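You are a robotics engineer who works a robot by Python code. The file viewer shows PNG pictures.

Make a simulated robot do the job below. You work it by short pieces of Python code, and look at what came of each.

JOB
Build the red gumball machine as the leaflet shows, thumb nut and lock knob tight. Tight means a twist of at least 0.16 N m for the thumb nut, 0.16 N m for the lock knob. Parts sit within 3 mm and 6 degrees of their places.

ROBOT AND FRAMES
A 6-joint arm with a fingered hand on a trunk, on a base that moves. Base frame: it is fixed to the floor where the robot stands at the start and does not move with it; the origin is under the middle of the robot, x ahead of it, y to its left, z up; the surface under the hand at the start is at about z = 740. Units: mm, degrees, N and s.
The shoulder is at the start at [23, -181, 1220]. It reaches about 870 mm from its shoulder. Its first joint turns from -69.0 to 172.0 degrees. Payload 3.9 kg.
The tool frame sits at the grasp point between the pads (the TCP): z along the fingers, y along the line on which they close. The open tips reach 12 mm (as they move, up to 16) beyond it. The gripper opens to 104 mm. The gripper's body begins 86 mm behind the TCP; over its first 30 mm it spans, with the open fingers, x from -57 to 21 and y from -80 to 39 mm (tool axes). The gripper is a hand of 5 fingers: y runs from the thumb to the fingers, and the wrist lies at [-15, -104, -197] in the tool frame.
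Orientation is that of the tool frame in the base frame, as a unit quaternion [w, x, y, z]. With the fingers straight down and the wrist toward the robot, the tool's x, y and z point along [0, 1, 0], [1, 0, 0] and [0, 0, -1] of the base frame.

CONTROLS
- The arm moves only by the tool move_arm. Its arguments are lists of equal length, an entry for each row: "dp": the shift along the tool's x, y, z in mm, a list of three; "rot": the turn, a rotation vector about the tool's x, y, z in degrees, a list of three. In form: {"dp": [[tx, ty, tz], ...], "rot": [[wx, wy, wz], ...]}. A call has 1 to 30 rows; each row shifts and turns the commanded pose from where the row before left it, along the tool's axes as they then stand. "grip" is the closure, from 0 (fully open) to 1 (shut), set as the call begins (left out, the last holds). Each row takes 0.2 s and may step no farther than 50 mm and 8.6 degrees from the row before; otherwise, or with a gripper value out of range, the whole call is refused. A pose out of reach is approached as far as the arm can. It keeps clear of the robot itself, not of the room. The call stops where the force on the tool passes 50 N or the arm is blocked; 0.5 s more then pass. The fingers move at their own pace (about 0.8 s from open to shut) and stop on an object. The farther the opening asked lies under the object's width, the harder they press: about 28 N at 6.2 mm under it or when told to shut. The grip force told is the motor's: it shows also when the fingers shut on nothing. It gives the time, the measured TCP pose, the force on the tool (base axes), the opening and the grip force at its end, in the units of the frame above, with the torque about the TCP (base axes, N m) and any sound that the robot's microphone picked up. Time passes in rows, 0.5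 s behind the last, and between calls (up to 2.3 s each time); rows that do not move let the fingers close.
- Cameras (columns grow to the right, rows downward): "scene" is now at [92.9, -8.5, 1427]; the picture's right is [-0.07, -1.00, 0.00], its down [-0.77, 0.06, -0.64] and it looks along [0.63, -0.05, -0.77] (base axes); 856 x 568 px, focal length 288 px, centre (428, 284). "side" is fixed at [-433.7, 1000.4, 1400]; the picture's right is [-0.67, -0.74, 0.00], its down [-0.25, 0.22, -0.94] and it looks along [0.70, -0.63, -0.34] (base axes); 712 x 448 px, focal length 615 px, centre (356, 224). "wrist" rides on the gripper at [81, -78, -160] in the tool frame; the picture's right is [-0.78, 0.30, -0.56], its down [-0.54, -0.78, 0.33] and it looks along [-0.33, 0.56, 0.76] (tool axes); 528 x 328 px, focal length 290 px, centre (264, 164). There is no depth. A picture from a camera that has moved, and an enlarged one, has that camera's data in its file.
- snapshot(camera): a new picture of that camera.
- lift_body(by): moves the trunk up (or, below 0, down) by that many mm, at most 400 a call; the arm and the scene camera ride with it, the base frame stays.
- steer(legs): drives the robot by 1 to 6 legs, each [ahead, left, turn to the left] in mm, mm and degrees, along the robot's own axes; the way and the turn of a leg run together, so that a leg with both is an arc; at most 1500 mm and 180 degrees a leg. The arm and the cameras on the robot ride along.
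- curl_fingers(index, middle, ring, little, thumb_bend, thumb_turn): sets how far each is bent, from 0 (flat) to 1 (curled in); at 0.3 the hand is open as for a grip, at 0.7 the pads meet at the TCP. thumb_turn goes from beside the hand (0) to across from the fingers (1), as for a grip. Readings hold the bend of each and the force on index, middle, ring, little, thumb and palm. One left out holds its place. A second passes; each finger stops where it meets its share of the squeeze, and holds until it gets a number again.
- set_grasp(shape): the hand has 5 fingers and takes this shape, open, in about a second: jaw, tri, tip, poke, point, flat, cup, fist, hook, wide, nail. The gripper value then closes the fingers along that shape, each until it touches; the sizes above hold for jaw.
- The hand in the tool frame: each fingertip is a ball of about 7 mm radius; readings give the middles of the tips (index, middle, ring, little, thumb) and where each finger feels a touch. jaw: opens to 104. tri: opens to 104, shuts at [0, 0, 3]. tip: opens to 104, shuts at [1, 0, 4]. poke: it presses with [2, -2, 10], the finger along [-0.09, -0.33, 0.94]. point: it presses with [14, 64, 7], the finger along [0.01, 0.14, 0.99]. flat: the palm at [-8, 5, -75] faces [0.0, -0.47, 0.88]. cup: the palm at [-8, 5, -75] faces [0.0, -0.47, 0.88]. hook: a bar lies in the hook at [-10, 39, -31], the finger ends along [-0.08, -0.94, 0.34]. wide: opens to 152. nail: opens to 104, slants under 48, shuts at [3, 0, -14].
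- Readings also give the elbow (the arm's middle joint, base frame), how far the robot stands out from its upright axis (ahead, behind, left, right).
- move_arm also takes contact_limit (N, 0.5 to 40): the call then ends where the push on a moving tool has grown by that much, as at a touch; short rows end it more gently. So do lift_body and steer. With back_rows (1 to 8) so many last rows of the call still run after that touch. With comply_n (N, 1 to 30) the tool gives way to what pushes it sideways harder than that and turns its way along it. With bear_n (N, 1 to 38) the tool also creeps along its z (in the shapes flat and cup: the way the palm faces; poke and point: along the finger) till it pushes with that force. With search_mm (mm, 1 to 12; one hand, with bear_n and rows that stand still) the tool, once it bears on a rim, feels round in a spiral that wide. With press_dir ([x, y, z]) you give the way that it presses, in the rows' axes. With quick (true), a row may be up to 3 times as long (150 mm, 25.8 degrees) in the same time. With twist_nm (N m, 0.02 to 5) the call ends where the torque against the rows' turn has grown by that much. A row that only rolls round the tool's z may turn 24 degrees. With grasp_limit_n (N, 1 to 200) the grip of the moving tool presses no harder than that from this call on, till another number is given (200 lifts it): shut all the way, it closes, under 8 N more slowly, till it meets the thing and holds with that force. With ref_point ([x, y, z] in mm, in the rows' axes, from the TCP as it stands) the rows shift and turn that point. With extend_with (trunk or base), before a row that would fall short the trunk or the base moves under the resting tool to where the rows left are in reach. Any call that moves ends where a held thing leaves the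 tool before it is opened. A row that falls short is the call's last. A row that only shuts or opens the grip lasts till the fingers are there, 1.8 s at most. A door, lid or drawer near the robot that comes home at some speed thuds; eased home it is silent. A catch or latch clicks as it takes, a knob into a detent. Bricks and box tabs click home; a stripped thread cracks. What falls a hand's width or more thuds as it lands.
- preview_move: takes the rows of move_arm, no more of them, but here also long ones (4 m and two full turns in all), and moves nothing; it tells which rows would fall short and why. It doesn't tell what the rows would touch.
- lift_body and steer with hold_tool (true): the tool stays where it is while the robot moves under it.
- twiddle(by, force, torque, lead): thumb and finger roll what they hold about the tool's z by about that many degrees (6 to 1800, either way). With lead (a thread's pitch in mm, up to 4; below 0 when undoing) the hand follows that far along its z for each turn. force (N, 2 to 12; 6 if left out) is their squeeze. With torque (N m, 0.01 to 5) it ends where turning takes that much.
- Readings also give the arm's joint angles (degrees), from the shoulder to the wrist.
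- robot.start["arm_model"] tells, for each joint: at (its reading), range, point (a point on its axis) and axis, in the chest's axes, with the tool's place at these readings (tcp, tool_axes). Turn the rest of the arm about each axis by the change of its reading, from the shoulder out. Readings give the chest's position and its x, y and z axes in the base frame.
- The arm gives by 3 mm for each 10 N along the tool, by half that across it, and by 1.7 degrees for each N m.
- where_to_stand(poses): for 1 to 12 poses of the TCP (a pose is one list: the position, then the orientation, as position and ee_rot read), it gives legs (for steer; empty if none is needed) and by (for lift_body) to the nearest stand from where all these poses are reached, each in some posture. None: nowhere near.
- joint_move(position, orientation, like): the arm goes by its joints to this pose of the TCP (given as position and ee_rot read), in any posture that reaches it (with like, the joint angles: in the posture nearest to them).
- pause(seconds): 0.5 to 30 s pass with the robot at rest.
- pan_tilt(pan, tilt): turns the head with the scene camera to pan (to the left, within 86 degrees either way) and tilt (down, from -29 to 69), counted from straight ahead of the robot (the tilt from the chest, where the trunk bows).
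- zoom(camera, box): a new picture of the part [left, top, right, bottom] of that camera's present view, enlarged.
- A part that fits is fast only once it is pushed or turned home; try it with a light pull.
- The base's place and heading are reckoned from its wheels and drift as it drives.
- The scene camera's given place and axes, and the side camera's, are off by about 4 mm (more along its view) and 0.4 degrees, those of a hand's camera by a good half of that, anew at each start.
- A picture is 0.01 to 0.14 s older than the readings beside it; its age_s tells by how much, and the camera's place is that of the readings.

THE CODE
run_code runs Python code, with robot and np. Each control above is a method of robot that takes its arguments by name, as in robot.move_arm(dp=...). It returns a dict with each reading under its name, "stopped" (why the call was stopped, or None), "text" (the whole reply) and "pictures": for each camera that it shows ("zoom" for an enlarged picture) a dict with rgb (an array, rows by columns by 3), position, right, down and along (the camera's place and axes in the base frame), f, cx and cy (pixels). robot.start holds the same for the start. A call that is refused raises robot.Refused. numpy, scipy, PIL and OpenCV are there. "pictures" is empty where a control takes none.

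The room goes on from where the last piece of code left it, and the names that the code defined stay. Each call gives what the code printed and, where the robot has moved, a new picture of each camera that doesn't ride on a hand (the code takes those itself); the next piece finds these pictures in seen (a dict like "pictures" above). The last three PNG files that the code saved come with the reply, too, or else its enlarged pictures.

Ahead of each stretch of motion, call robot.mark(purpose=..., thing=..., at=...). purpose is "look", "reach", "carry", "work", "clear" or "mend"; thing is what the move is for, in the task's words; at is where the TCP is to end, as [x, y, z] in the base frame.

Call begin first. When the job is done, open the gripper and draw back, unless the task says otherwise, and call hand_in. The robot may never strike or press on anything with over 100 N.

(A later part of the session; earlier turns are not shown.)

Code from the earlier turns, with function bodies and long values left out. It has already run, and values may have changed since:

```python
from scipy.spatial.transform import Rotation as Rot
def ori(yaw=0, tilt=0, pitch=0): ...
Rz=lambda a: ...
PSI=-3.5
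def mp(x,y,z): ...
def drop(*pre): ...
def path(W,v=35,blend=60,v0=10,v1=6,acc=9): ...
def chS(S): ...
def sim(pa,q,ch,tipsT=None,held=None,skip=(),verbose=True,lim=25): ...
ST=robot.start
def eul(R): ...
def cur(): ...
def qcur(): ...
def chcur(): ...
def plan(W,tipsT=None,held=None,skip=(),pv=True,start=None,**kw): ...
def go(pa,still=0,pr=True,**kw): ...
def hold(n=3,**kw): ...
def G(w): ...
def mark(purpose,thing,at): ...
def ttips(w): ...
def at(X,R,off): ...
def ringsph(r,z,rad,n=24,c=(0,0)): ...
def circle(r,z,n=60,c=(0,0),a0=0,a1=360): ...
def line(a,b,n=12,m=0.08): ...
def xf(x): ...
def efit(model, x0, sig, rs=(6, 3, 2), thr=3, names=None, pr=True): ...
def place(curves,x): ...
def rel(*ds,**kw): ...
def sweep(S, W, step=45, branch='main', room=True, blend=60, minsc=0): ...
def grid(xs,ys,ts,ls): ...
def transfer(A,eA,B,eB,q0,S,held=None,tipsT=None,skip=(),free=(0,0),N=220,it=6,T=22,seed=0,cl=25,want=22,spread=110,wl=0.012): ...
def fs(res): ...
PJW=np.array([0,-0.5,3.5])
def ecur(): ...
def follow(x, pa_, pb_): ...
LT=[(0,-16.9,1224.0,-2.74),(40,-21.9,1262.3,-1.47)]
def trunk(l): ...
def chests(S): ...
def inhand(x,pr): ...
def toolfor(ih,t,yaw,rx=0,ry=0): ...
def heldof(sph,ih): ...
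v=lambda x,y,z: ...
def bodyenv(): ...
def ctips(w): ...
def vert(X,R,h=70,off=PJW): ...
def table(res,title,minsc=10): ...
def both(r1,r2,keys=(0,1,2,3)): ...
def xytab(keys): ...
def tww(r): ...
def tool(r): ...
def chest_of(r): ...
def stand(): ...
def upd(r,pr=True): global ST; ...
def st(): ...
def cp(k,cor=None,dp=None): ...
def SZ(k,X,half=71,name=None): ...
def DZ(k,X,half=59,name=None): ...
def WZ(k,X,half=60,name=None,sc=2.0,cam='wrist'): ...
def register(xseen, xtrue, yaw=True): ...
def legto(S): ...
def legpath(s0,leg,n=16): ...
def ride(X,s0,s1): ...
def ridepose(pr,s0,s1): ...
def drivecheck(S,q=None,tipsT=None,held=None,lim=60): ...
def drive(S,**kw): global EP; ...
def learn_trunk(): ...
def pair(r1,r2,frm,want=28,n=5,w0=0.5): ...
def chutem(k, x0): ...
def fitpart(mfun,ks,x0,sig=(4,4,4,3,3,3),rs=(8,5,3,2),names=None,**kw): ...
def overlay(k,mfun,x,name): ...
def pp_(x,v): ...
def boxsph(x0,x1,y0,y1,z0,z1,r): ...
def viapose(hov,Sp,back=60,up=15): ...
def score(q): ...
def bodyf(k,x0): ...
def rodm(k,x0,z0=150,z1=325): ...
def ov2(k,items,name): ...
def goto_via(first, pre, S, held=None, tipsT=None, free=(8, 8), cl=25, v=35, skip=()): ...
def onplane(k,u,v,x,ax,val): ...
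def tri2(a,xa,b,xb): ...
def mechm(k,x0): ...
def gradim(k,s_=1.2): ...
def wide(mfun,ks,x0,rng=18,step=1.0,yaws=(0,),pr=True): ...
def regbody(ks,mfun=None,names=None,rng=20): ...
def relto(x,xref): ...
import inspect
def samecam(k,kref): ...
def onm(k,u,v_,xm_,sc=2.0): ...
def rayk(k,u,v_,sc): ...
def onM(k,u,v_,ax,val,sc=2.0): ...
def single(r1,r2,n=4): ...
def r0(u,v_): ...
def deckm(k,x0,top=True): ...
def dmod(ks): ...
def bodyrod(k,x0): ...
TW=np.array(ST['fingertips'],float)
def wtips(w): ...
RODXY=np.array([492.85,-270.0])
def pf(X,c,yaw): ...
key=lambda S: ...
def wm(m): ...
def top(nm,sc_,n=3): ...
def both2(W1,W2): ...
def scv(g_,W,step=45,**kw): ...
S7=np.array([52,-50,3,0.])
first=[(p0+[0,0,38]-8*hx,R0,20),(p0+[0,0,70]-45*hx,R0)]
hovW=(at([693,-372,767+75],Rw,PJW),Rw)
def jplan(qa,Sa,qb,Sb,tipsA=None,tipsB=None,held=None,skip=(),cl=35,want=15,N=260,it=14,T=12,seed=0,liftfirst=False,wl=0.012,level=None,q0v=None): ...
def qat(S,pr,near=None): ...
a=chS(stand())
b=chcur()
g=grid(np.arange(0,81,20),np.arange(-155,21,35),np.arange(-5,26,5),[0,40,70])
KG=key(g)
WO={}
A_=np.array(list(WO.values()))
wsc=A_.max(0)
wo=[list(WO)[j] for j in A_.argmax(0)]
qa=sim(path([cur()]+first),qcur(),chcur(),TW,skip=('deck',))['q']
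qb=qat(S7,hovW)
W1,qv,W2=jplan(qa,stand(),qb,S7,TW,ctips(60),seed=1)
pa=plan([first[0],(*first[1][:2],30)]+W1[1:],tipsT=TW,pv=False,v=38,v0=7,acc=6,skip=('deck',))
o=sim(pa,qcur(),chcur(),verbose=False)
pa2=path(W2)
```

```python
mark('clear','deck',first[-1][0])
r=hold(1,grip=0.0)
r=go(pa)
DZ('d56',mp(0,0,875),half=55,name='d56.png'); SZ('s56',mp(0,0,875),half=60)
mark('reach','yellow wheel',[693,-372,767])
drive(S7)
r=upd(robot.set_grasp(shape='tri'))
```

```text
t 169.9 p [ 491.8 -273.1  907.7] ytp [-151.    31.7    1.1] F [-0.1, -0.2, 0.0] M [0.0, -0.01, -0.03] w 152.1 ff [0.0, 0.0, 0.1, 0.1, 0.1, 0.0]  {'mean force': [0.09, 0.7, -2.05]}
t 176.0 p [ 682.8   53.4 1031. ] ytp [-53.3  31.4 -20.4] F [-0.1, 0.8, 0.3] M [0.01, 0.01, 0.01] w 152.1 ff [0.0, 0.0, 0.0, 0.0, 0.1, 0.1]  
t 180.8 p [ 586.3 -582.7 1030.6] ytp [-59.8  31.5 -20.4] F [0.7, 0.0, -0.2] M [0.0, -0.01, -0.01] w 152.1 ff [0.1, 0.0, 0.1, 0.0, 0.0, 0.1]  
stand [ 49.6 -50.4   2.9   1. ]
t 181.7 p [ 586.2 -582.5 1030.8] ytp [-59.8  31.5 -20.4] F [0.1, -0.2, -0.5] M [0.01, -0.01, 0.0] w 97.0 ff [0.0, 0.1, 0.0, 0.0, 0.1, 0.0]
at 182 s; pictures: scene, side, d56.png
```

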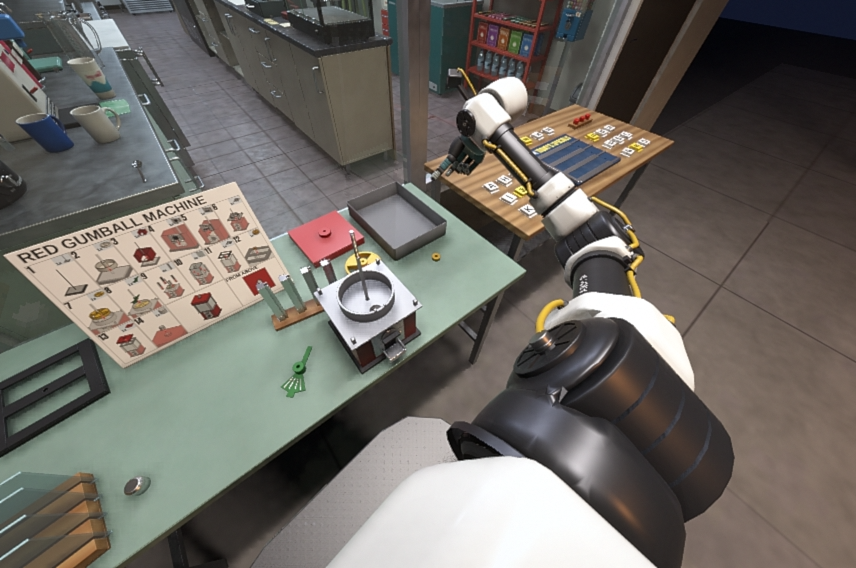

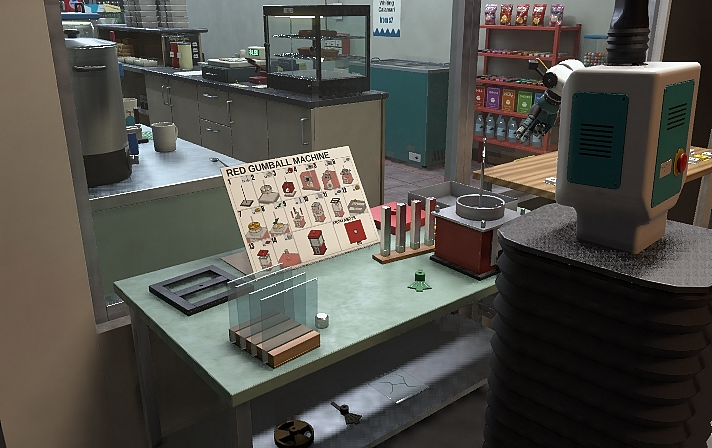

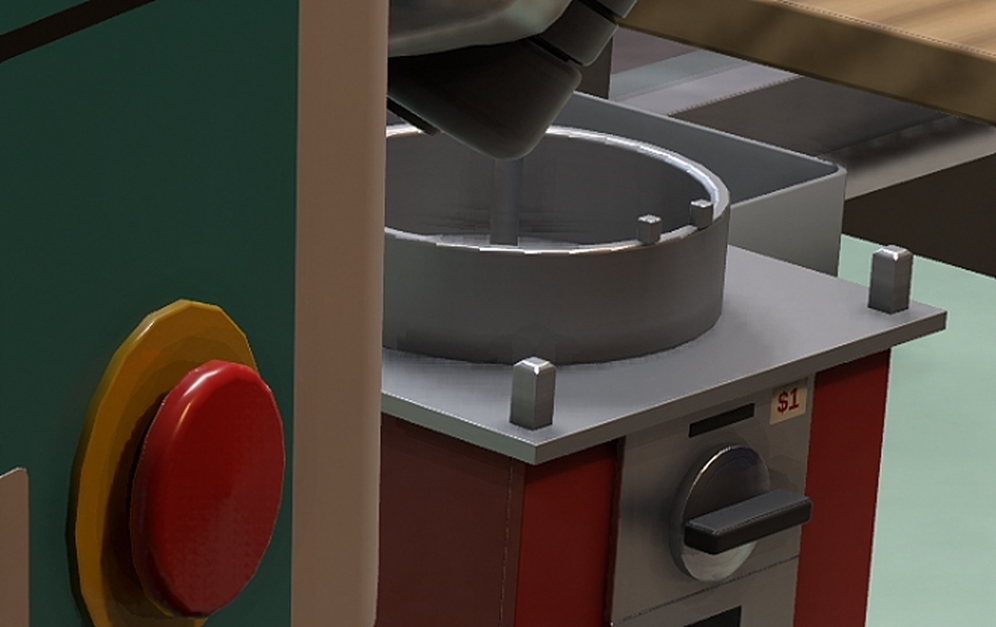

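```python
SZ('s57',mp(0,0,900),half=66); DZ('d57',mp(0,0,900),half=60); SZ('s58',[693,-372,765],half=26,name='s58.png')
x0=np.array([492.8,-269.9,880,0,0,176.55])
xa=fitpart(deckm,['s56','d56','d57'],x0,(2,2,2,1,1,1),rs=(3,2,2))
xs_=wide(deckm,['s57'],np.r_[xa[:3],0,0,xa[5]],15,yaws=(-1,0,1))
xs_=fitpart(deckm,['s57'],xs_,(3,3,.05,.3,.3,1),rs=(3,2,2),names={'s57':'o1.png'})
xd_=fitpart(deckm,['d57'],x0,(.3,.3,2,1,1,1),rs=(3,2,2),names={'d57':'o2.png'})
```

```text
fit [ 493.45 -270.93  880.16    0.07   -0.04  176.63] sd [0.24 0.27 0.14 0.05 0.04 0.12] n 148 inl 0.76
wide [ 490.45 -269.93  880.16    0.      0.    176.63] score 3.00 next 1.73
fit [ 490.83 -269.53  880.17    0.12   -0.05  176.15] sd [0.06 0.04 0.05 0.05 0.05 0.05] n 106 inl 0.98
fit [ 492.81 -269.95  880.49    0.17   -0.02  176.6 ] sd [0.2  0.26 0.14 0.08 0.05 0.18] n 74 inl 0.74
at 185 s; pictures: s58.png, o1.png, o2.png
```

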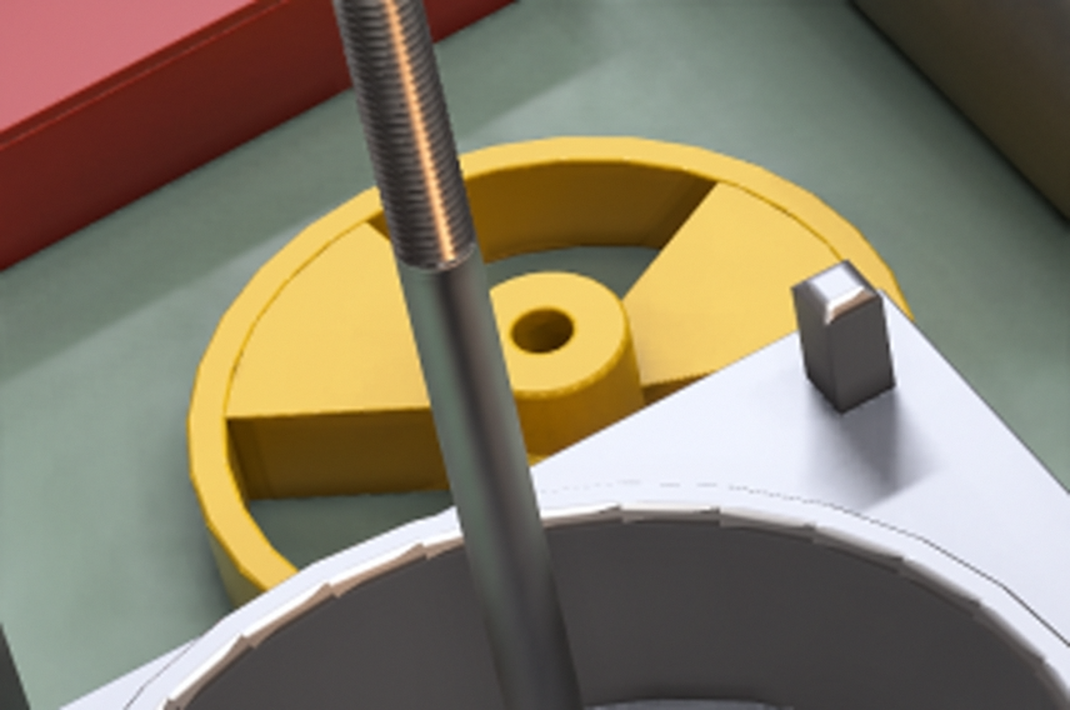

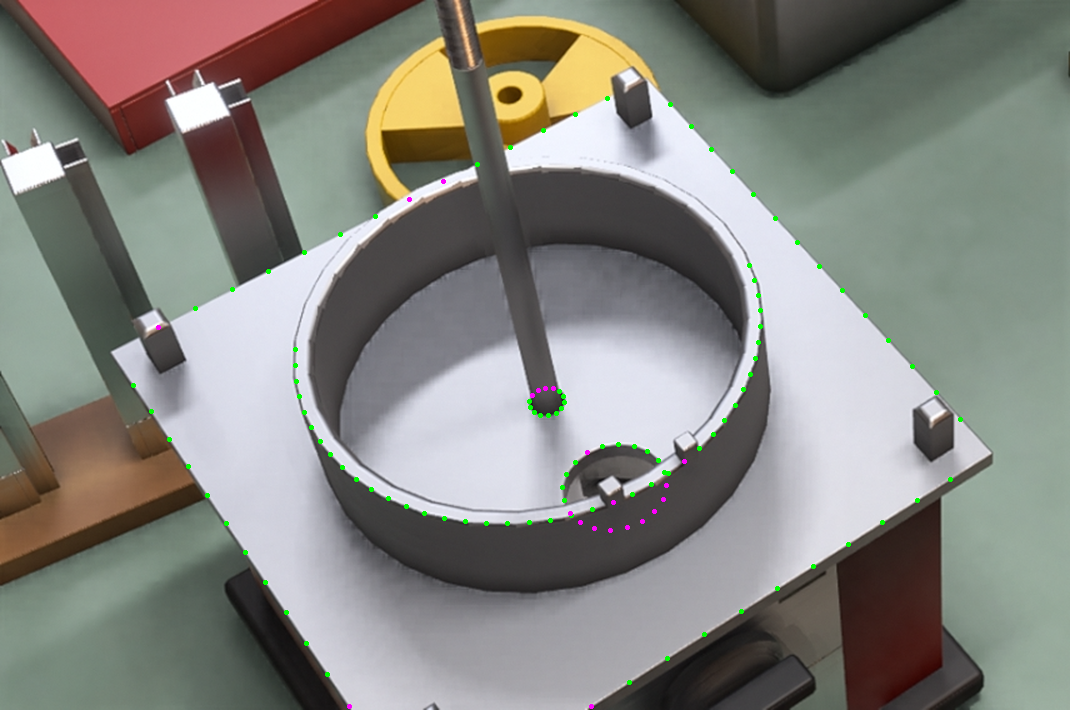

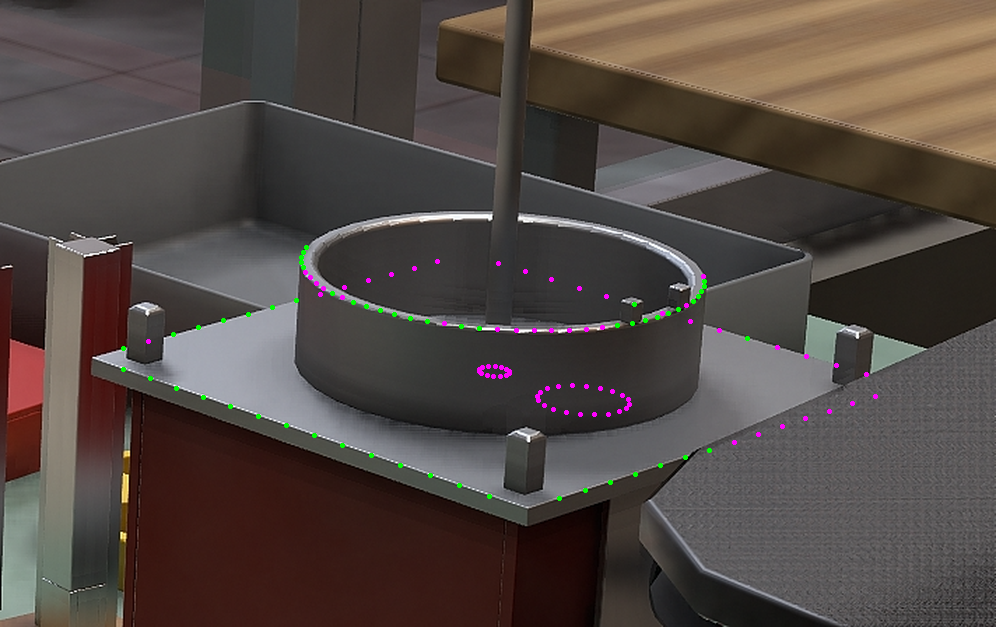

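```python
XDK=np.array([492.8,-269.9,880.2,0,0,176.6]); register(xs_,XDK)
def regdeck(ks,names=None,rng=15,mfun=None):
    mfun=mfun or deckm
    x=wide(mfun,ks[:1],XDK,rng,yaws=(-1,0,1)); x=fitpart(mfun,ks,x,(3,3,.05,.05,.05,1),rs=(3,2,2),names=names); register(x,XDK); return x
WM=[55.5,18,13,33.3,4.7,50]
def wheelm(k,x0):
    t,R=xf(x0); c=R.T@(cp(k)['position']-t); a=np.degrees(np.arctan2(c[1],c[0])); L=[circle(WM[0],WM[1],40,a0=a+60,a1=a+300),circle(WM[2],WM[3],24,a0=a+60,a1=a+300),circle(WM[4],WM[3],16)]
    for i in range(3):
        for sg in (-1,1):
            Q=Rz(120*i+sg*33); L.append(line(Q@[22,0,WM[1]],Q@[48,0,WM[1]],6,0))
    return L
x=wide(wheelm,['s58'],[693,-372,740,0,0,-30],8,yaws=(-2,0,2))
def wmod(ks):
    def f(y):
        WM[:5]=y[6:11]; return {k:place(wheelm(k,x),y[:6]) for k in ks}
    return f
y=efit(wmod(['s58']),np.r_[x,WM[:5]],[3,3,.01,.01,.01,3,1,.7,.5,.3,.3],rs=(5,3,2),names={'s58':'o1.png'}); WM[:5]=y[6:11]; XW=y[:6]
print(stand())
```

```text
frame mended by [ 2.  -0.4] 0.45 deg
wide [ 693. -371.  740.    0.    0.  -32.] score 2.02 next 0.98
fit [ 692.15 -371.35  740.      0.     -0.    -30.55   55.46   19.31   12.37   33.23    4.68] sd [0.28 0.13 0.01 0.01 0.01 0.16 0.06 0.34 0.06 0.32 0.04] n 80 inl 0.85
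[ 49.92 -54.08   3.37   1.  ]
at 185 s; pictures: o1.png
```

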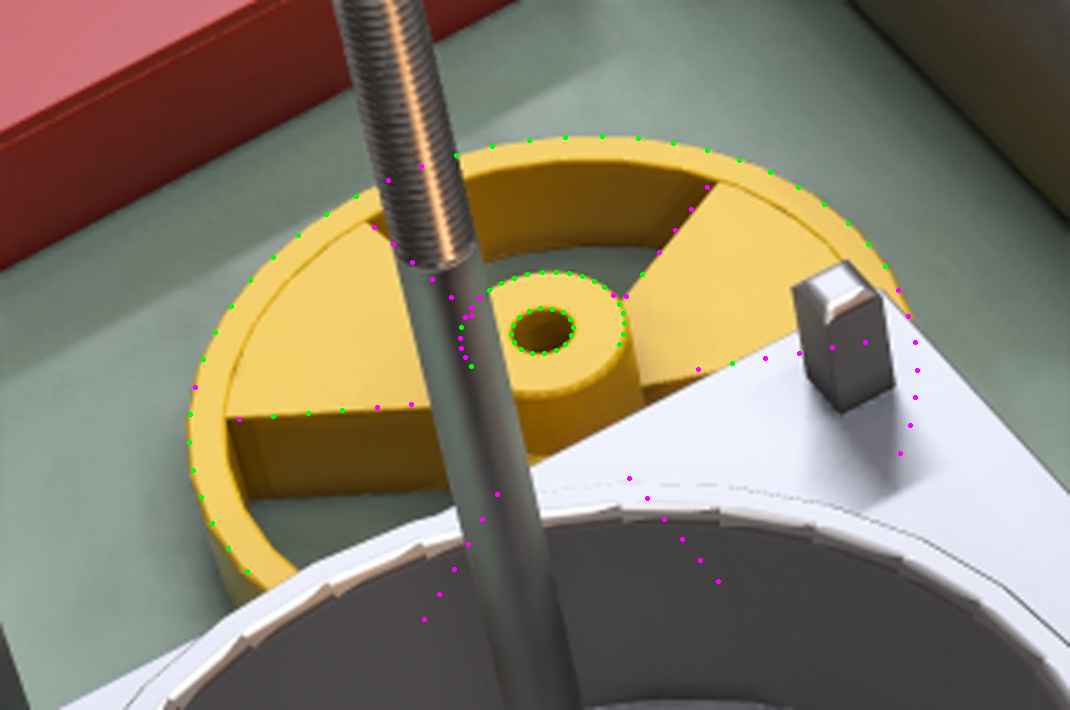

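```python
Rw=ori(10,26,0); hovW=(at([*XW[:2],768+55],Rw,PJW),Rw)
W=transfer(cur()[0],ecur(),hovW[0],[10,26,0],qcur(),chcur(),tipsT=ttips(60),free=(8,8),spread=50)
pa=plan(W[1:],tipsT=ttips(60),pv=False,v=40,v0=10,v1=7)
r=upd(robot.set_grasp(shape='tip'))
r=go(pa,grip=G(48),grasp_limit_n=12)
print(ST['fingertips'])
WZ('w59',[*XW[:2],765],half=110); SZ('s59',[*XW[:2],780],half=35,name='s59.png')
XW2=fitpart(wheelm,['w59'],XW,(3,3,.01,.01,.01,2),rs=(6,3,2),names={'w59':'o1.png'})
```

```text
transfer: margin 29 clear 64 len 528 end [ 47.  25.  50.  54. -70. -18.]
rows 14 err 0.0 dq 9 |q6| 70 self 125 marg [ 93.  48.  48. 105.  33.  96.] end [ 47.  25.  50.  54. -70. -18.] {'arm': {}, 'hand': {}}
t 187.6 p [ 590.6 -582.2 1030.8] ytp [-59.4  31.5 -20.4] F [0.2, 0.2, -0.7] M [0.02, 0.02, 0.01] w 97.7 ff [0.0, 0.0, 0.0, 0.0, 0.1, 0.1]  
t 191.5 p [ 693.4 -374.3  826.1] ytp [ 9.8 25.9 -0.3] F [0.2, 0.1, 0.0] M [0.0, 0.01, 0.0] w 47.5 ff [0.0, 0.0, 0.0, 0.0, 0.0, 0.0]  
[[-0.4, 30.8, 3.6], [-9.1, -4.5, -46.5], [-24.4, -6.1, -54.2], [-36.8, -8.4, -61.7], [-0.2, -32.4, 2.7]]
fit [ 691.42 -372.55  740.      0.     -0.    -30.8 ] sd [0.07 0.06 0.01 0.01 0.01 0.16] n 90 inl 0.63
at 192 s; pictures: scene, side, s59.png, o1.png
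```

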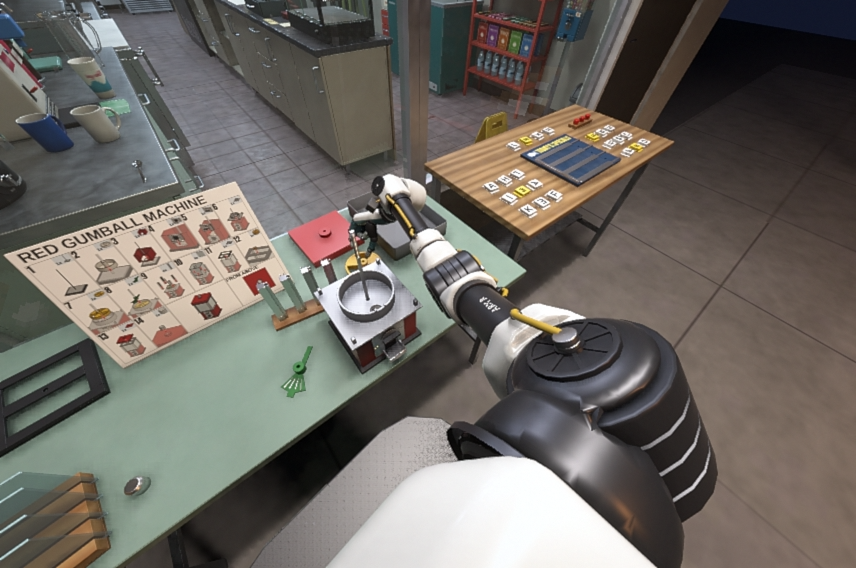

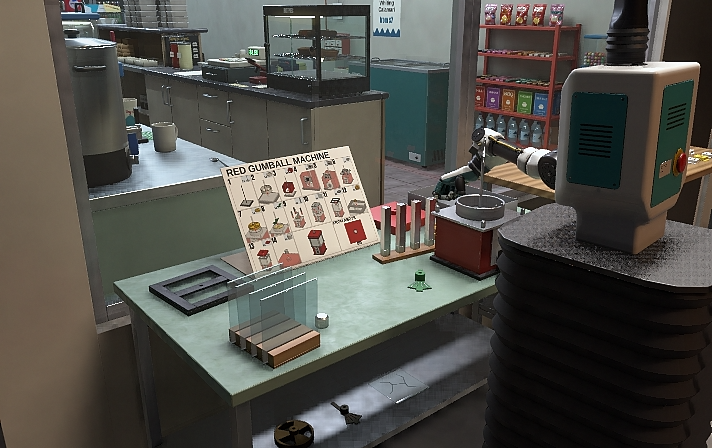

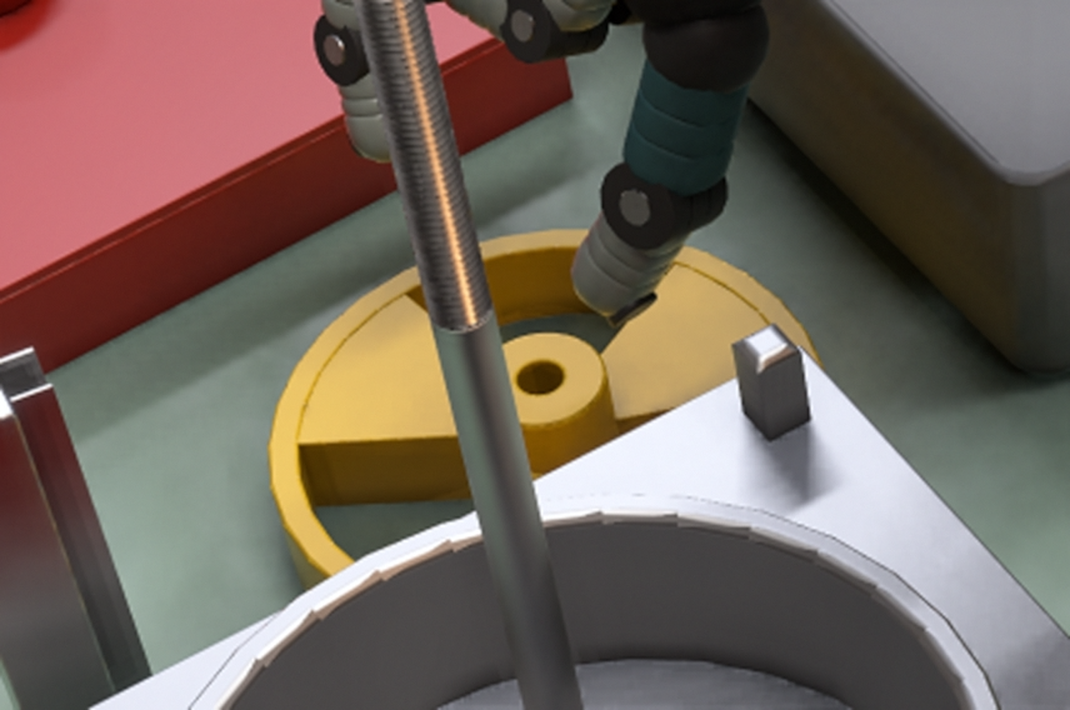

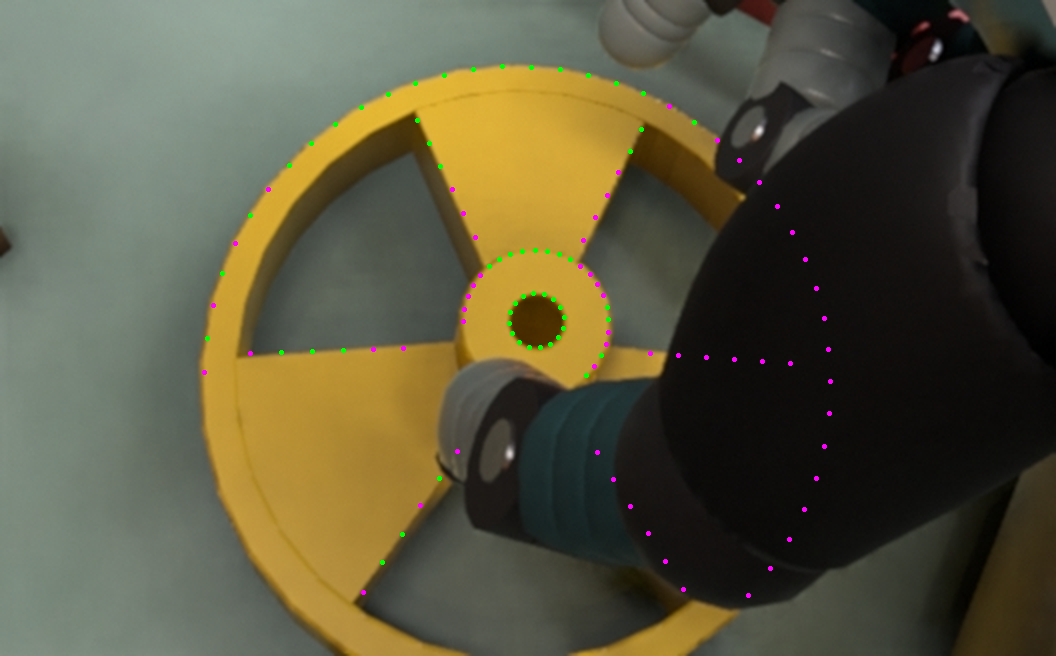

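```python
PT=np.array([-0.3,-0.6,3.4])
Rw=cur()[1]; pg=at([*XW2[:2],767.8],Rw,PT)
r=go(path([cur(),(pg+[0,0,25],Rw,10),(pg,Rw)],v=16,v0=8,v1=4))
r=hold(1,grip=1,grasp_limit_n=14); 
if ST['finger_force']<10: r=hold(2)
print(ST['fingertips'],ST['touch'])
pose_p=cur(); xp=XW2.copy()
mark('carry','yellow wheel',[*RODXY,907])
r=go(rel((0,0,40),v=14,v0=5,v1=8))
x0=follow(xp,pose_p,cur()); print(x0)
WZ('w60',x0[:3]+[0,0,25],half=110); SZ('s60',x0[:3]+[0,0,25],half=35)
x60=fitpart(wheelm,['w60','s60'],x0,(2,2,2,3,3,3),rs=(6,4,3,2),names={'w60':'o1.png','s60':'o2.png'})
```

```text
t 193.0 p [ 691.3 -372.9  771.4] ytp [ 9.6 25.9 -0.1] F [-0.3, 0.1, 2.3] M [0.03, -0.07, -0.03] w 47.6 ff [2.2, 0.0, 0.0, 0.0, 0.0, 0.0]  
t 194.6 p [ 691.3 -372.8  771.6] ytp [ 9.6 25.9 -0.1] F [-0.3, 0.1, 2.8] M [0.0, -0.06, -0.01] w 22.4 ff [3.6, 0.0, 0.0, 0.0, 0.6, 0.0]  {'mean force': [0.56, 0.09, 2.68]}
t 195.5 p [ 692.6 -372.   772. ] ytp [ 9.6 26.  -0.2] F [-0.4, 0.7, 3.0] M [0.01, -0.04, 0.02] w 21.8 ff [15.1, 0.0, 0.0, 0.0, 12.2, 0.0]  {'mean force': [-0.29, 0.35, 2.53]}
[[0.7, 15.4, 2.9], [-8.9, -3.7, -54.8], [-23.9, -7.9, -63.0], [-35.6, -8.3, -68.0], [0.4, -18.6, 3.1]] [[-0.4, 10.4, 3.1], None, None, None, [1.0, -13.4, 3.0]]
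t 196.9 p [ 692.5 -372.3  810. ] ytp [ 9.7 25.9 -0.2] F [-0.4, 0.4, -1.0] M [0.02, -0.02, 0.02] w 20.0 ff [12.6, 0.1, 0.1, 0.1, 12.5, 0.0]  
[ 691.28 -372.9   778.     -0.08    0.07  -30.79]
fit [ 690.29 -373.32  778.75    1.33    0.58  -32.96] sd [0.13 0.05 0.15 0.12 0.12 0.12] n 119 inl 0.63
at 197 s; pictures: scene, side, o1.png, o2.png
```

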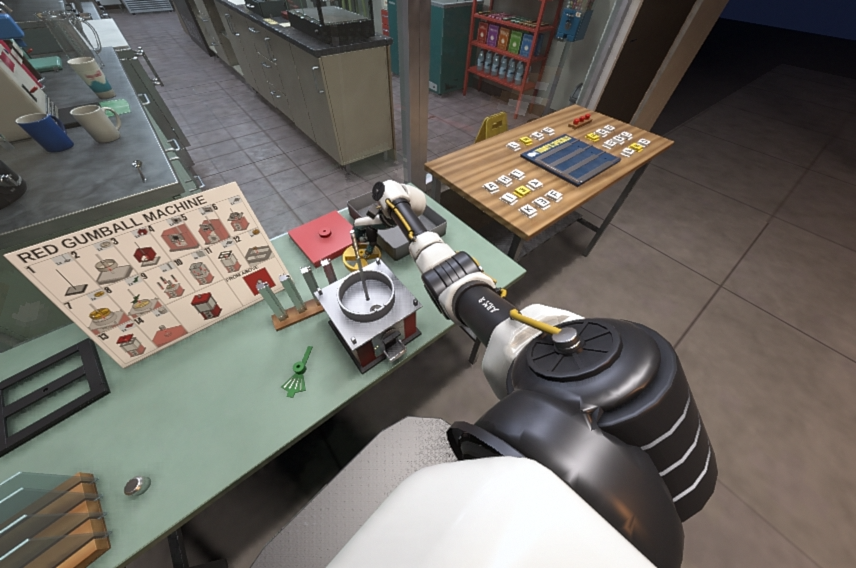

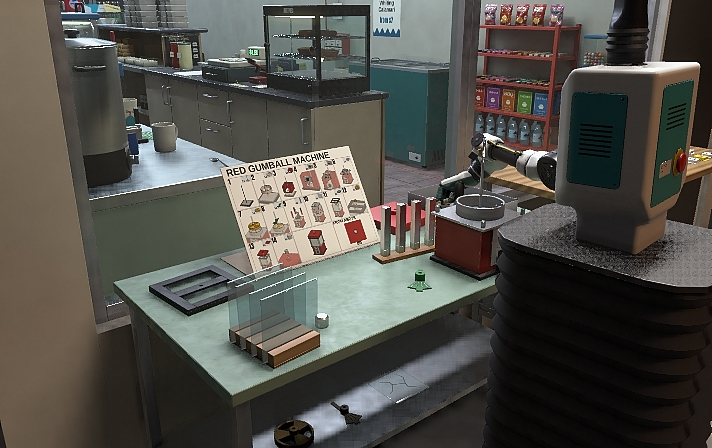

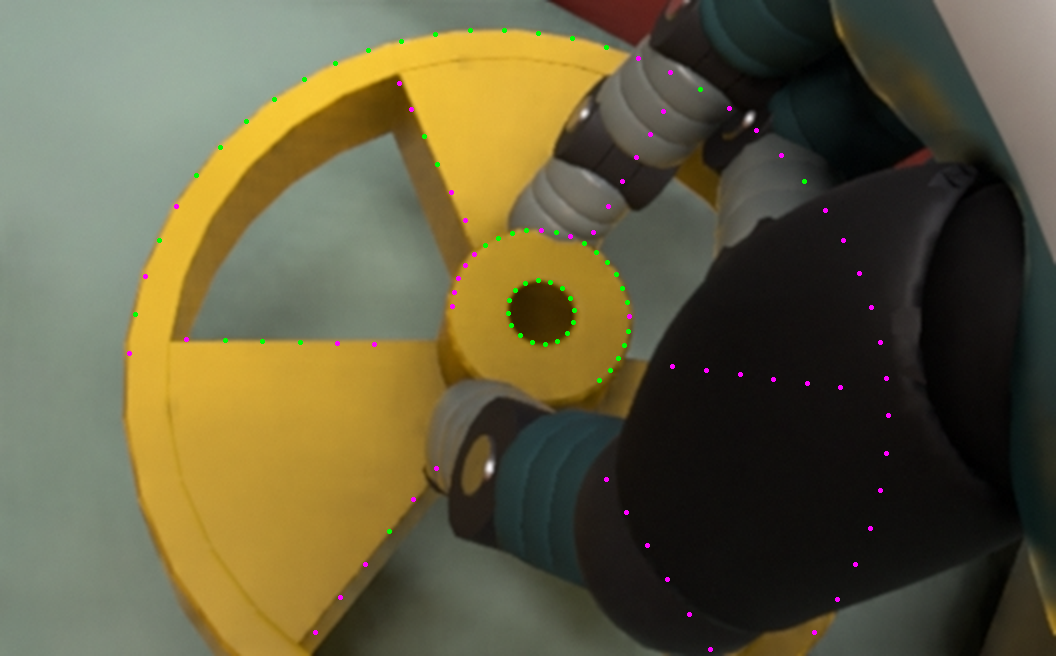

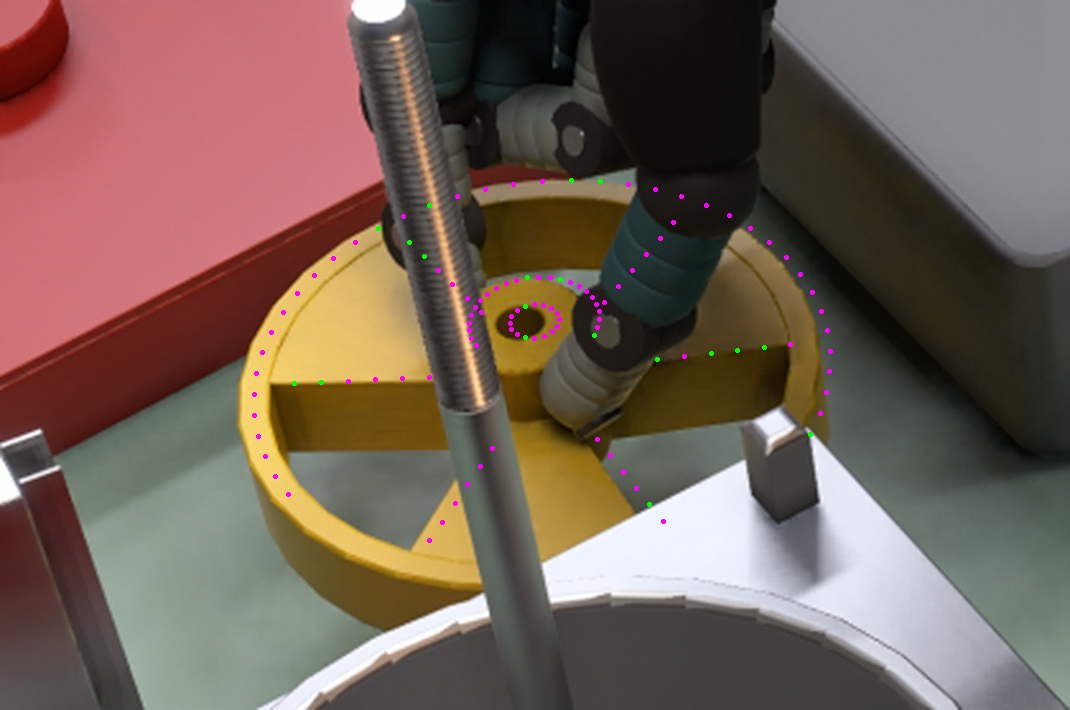

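```python
def wheelm(k,x0):
    t,R=xf(x0); c=R.T@(cp(k)['position']-t); a=np.degrees(np.arctan2(c[1],c[0])); rr=np.hypot(*c[:2])
    L=[circle(WM[0],WM[1],40,a0=a+70,a1=a+290) if rr>60 else circle(WM[0],WM[1],50),circle(WM[2],WM[3],20,a0=a+70,a1=a+290),circle(WM[4],WM[3],16)]
    if rr>200: L.append(circle(WM[0]+.3,0.3,24,a0=a-75,a1=a+75))
    for i in range(3):
        for sg in (-1,1):
            Q=Rz(120*i+sg*WM[5]); L.append(line(Q@[20,sg*WM[6],WM[1]],Q@[48,sg*WM[6],WM[1]],6,0))
    return L
WM=WM[:5]+[33,0]
def wmod(ks,x):
    def f(y):
        WM[:]=y[6:]; return {k:place(wheelm(k,x),y[:6]) for k in ks}
    return f
y=efit(wmod(['w60'],x60),np.r_[x60,WM],[2,2,.5,2,2,2,.2,.3,.3,.2,.2,3,2],rs=(5,3,2)); WM[:]=y[6:]; xp=y[:6]; pose_p=cur()
IHw=inhand(xp,pose_p); print(IHw[0], xp)
drop('wheel'); HW=heldof(np.vstack([ringsph(46,9,10,14),ringsph(22,9,10,6)]),IHw)
ph,Rh=toolfor(IHw,[*RODXY,1094],PSI); e1=eul(Rh); print(ph,e1)
W=transfer(cur()[0],ecur(),ph,e1,qcur(),chcur(),held=HW,cl=35,spread=70,wl=0.02)
pa=plan(W[1:],held=HW,pv=False,v=36,v0=9,v1=5); print(pa[0].round().T)
```

```text
fit [ 690.1  -373.43  778.95    1.17    0.58  -33.34   55.57   19.31   12.52   33.26    4.63   35.37   -1.49] sd [0.27 0.18 0.56 0.31 0.26 0.17 0.21 0.28 0.08 0.2  0.05 0.34 0.2 ] n 79 inl 0.89
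[-14.21  -2.43  27.63] [ 690.1  -373.43  778.95    1.17    0.58  -33.34]
[ 493.8  -267.44 1125.04] [39.5  24.7   0.14]
transfer: margin 12 clear 30 len 641 end [  43.   48.  118.   95. -103.   20.]
rows 18 err 0.0 dq 9 |q6| 69 self 116 marg [102.  48.  26.  60.  12. 151.] end [  43.   48.  118.   95. -103.   20.] {'arm': {}, 'hand': {}, 'held': {'rod': 15.9}}
[[ 693.  692.  690.  684.  673.  660.  645.  629.  612.  593.  574.  553.  531.  507.  494.  491.  492.  493.  494.]
 [-372. -368. -361. -358. -358. -361. -366. -371. -377. -383. -388. -390. -388. -373. -345. -314. -291. -275. -267.]
 [ 810.  822.  842.  871.  904.  937.  968.  998. 1028. 1057. 1086. 1114. 1140. 1160. 1161. 1150. 1138. 1129. 1125.]]
at 197 s; pictures: none, as the robot has not moved
```

```python
r=go(pa)
x0=follow(xp,pose_p,cur()); print(x0)
WZ('w61',x0[:3]+[0,0,15],half=170); SZ('s61',x0[:3]+[0,0,0],half=55); DZ('d61',x0[:3]+[0,0,0],half=36)
xw_=fitpart(wheelm,['w61'],x0,(2,2,.5,2,2,3),rs=(5,3,2),names={'w61':'o1.png'})
xs_=fitpart(wheelm,['s61'],xw_,(3,3,.3,.5,.5,3),rs=(12,8,5,3,2),names={'s61':'o2.png'})
xd_=fitpart(wheelm,['d61'],xw_,(3,3,1,.5,.5,3),rs=(8,5,3,2),names={'d61':'o3.png'})
```

```text
t 201.2 p [ 492.1 -270.2 1125.5] ytp [39.9 24.7  0.3] F [-0.6, 0.0, -0.8] M [-0.02, 0.0, 0.01] w 19.3 ff [12.2, 0.0, 0.0, 0.0, 12.2, 0.1]  
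[ 491.27 -272.65 1094.45    0.15   -0.13   -3.08]
fit [ 491.94 -271.9  1094.58   -0.39    0.01   -5.13] sd [0.18 0.17 0.33 0.23 0.31 0.15] n 84 inl 0.89
fit [ 490.98 -270.14 1095.24   -0.31   -0.12   -5.31] sd [0.24 0.11 0.2  0.08 0.06 0.07] n 119 inl 0.80
fit [ 488.94 -266.9  1095.55   -0.52   -0.23   -5.18] sd [1.11 1.53 0.34 0.06 0.05 0.21] n 117 inl 0.80
at 201 s; pictures: scene, side, o1.png, o2.png, o3.png
```

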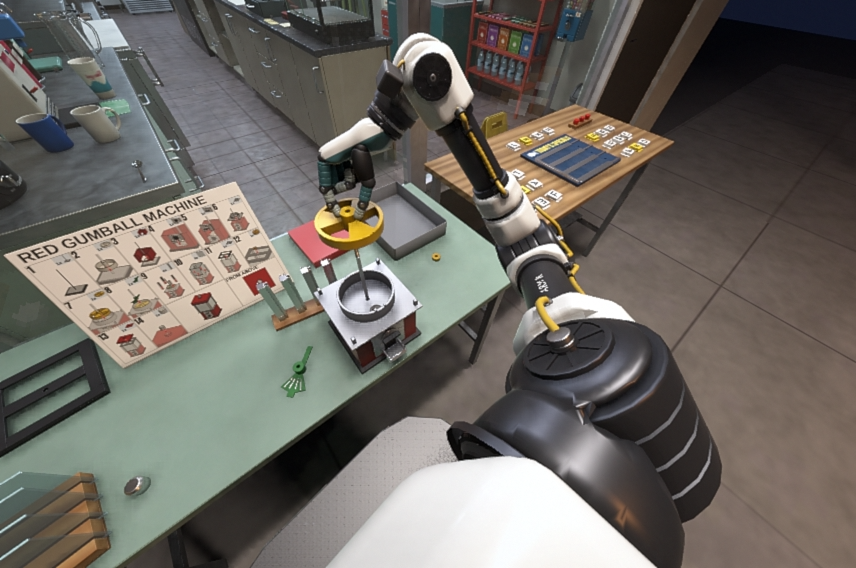

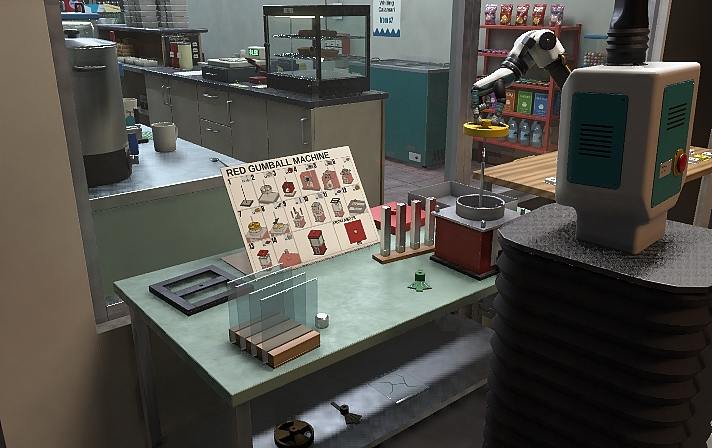

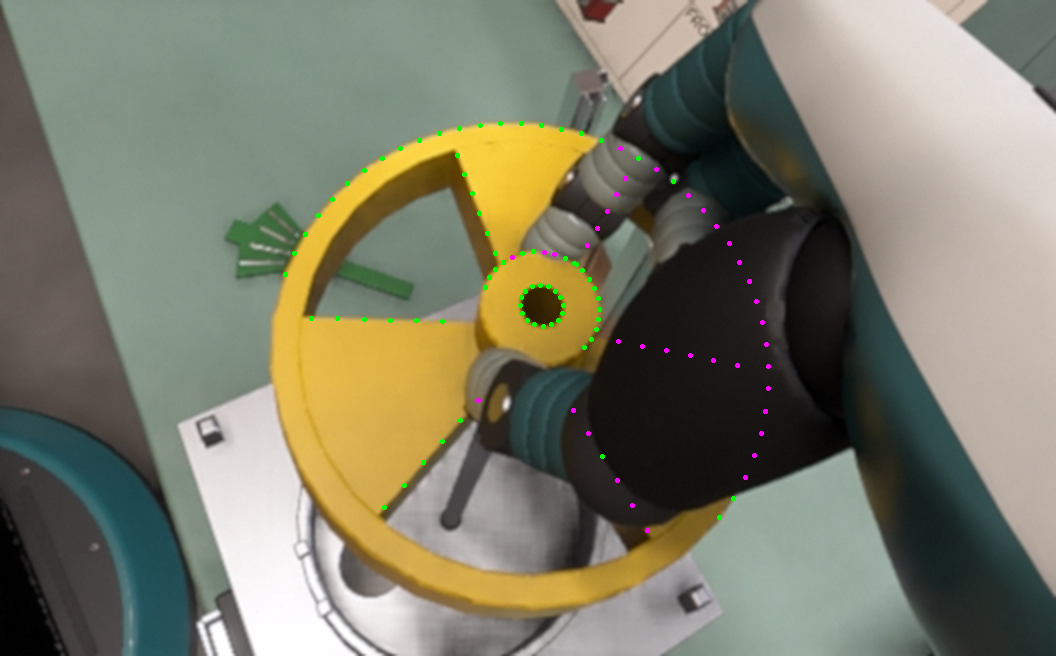

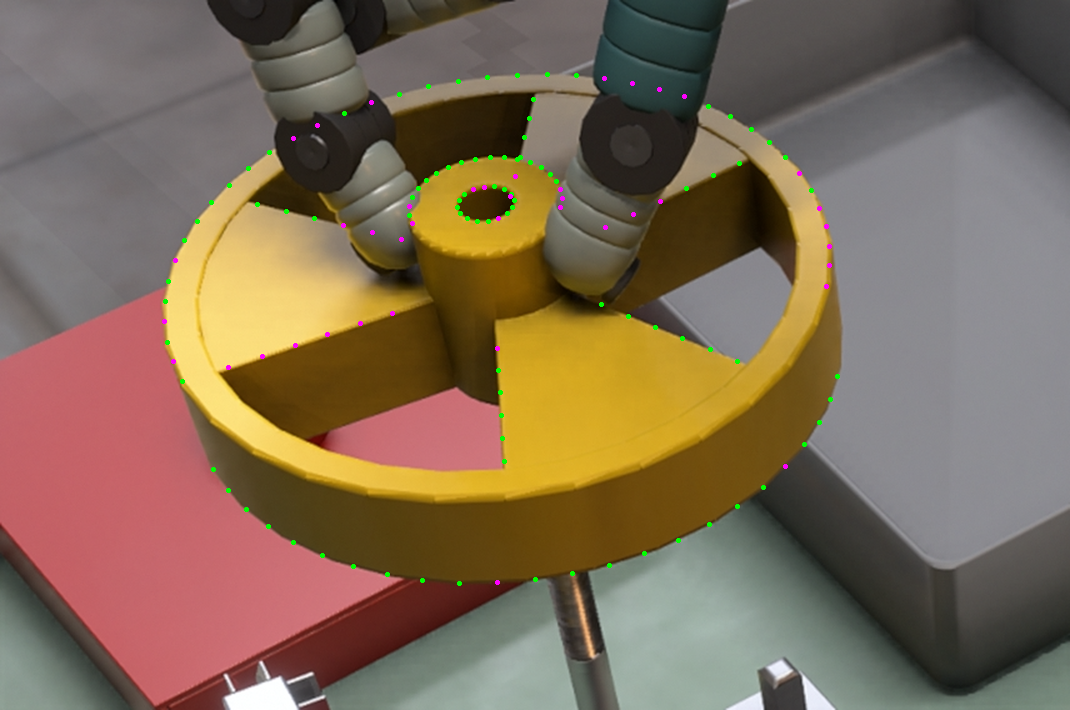

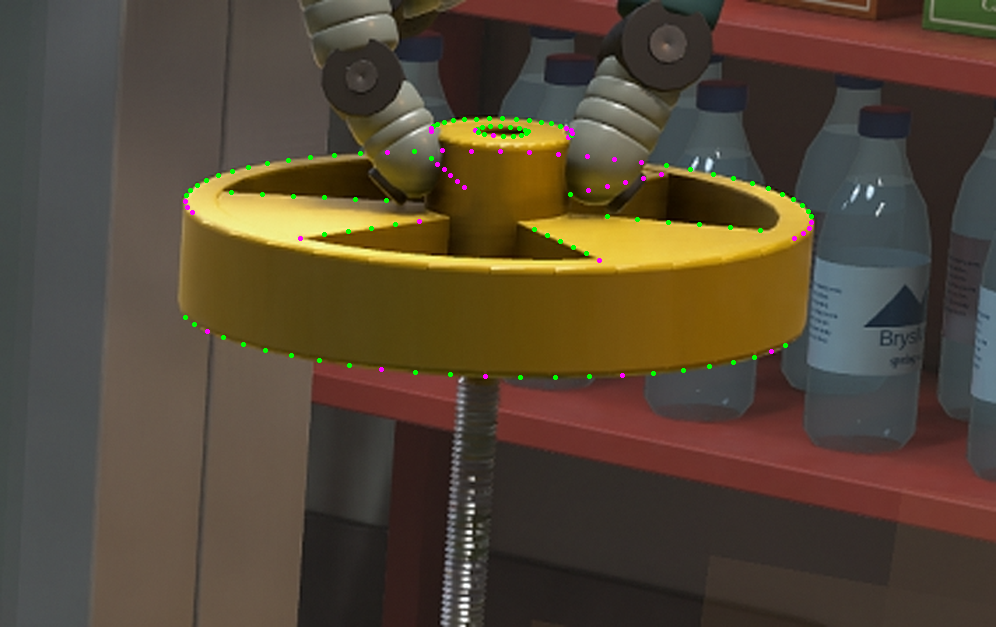

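```python
def rodlat(k,za,zb,rs=(6,3,2),name=None,r=3.95,xy=None):
    # sideways place of the rod in picture k, from its two outlines between heights za and zb
    xy=RODXY if xy is None else xy; c=cp(k)['position']; d_=xy-c[:2]; d_=d_/np.linalg.norm(d_); n=np.array([-d_[1],d_[0]])
    f=lambda y:{k:[line([*(xy+n*(y[0]+sg*y[1])),za],[*(xy+n*(y[0]+sg*y[1])),zb],14,0) for sg in (1,-1)]}
    y=efit(f,[0,r],[3,.3],rs=rs,pr=False,names={k:name} if name else None); return n,xy+n*y[0],y[1]
def offs(items):
    A_=[];b_=[]
    for (n,rp,rr),x,w_ in items:
        e=n@(rp-np.array(x[:2])); A_.append(n*w_); b_.append(e*w_); print('az %.0f rod-part %.2f (rod r %.2f at %s)'%(np.degrees(np.arctan2(n[1],n[0])),e,rr,rp.round(2)))
    s_=np.linalg.lstsq(np.array(A_),np.array(b_),rcond=None)[0]; print('move',s_,'res',(np.array(A_)@s_-b_).round(2)); return np.r_[s_,0]
dd=offs([(rodlat('w61',885,975,name='o1.png'),xw_,1),(rodlat('s61',1005,1042,rs=(10,5,3),name='o2.png'),xs_,1.5),(rodlat('d61',1030,1078,name='o3.png'),xd_,1)])
```

```text
az 127 rod-part -0.26 (rod r 3.79 at [ 493.59 -270.98])
az 66 rod-part 1.05 (rod r 3.93 at [ 492.91 -269.85])
az 36 rod-part 1.04 (rod r 3.76 at [ 492.62 -270.17])
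move [1.06 0.59] res [ 0.09 -0.12  0.16]
at 201 s; pictures: o1.png, o2.png, o3.png
```

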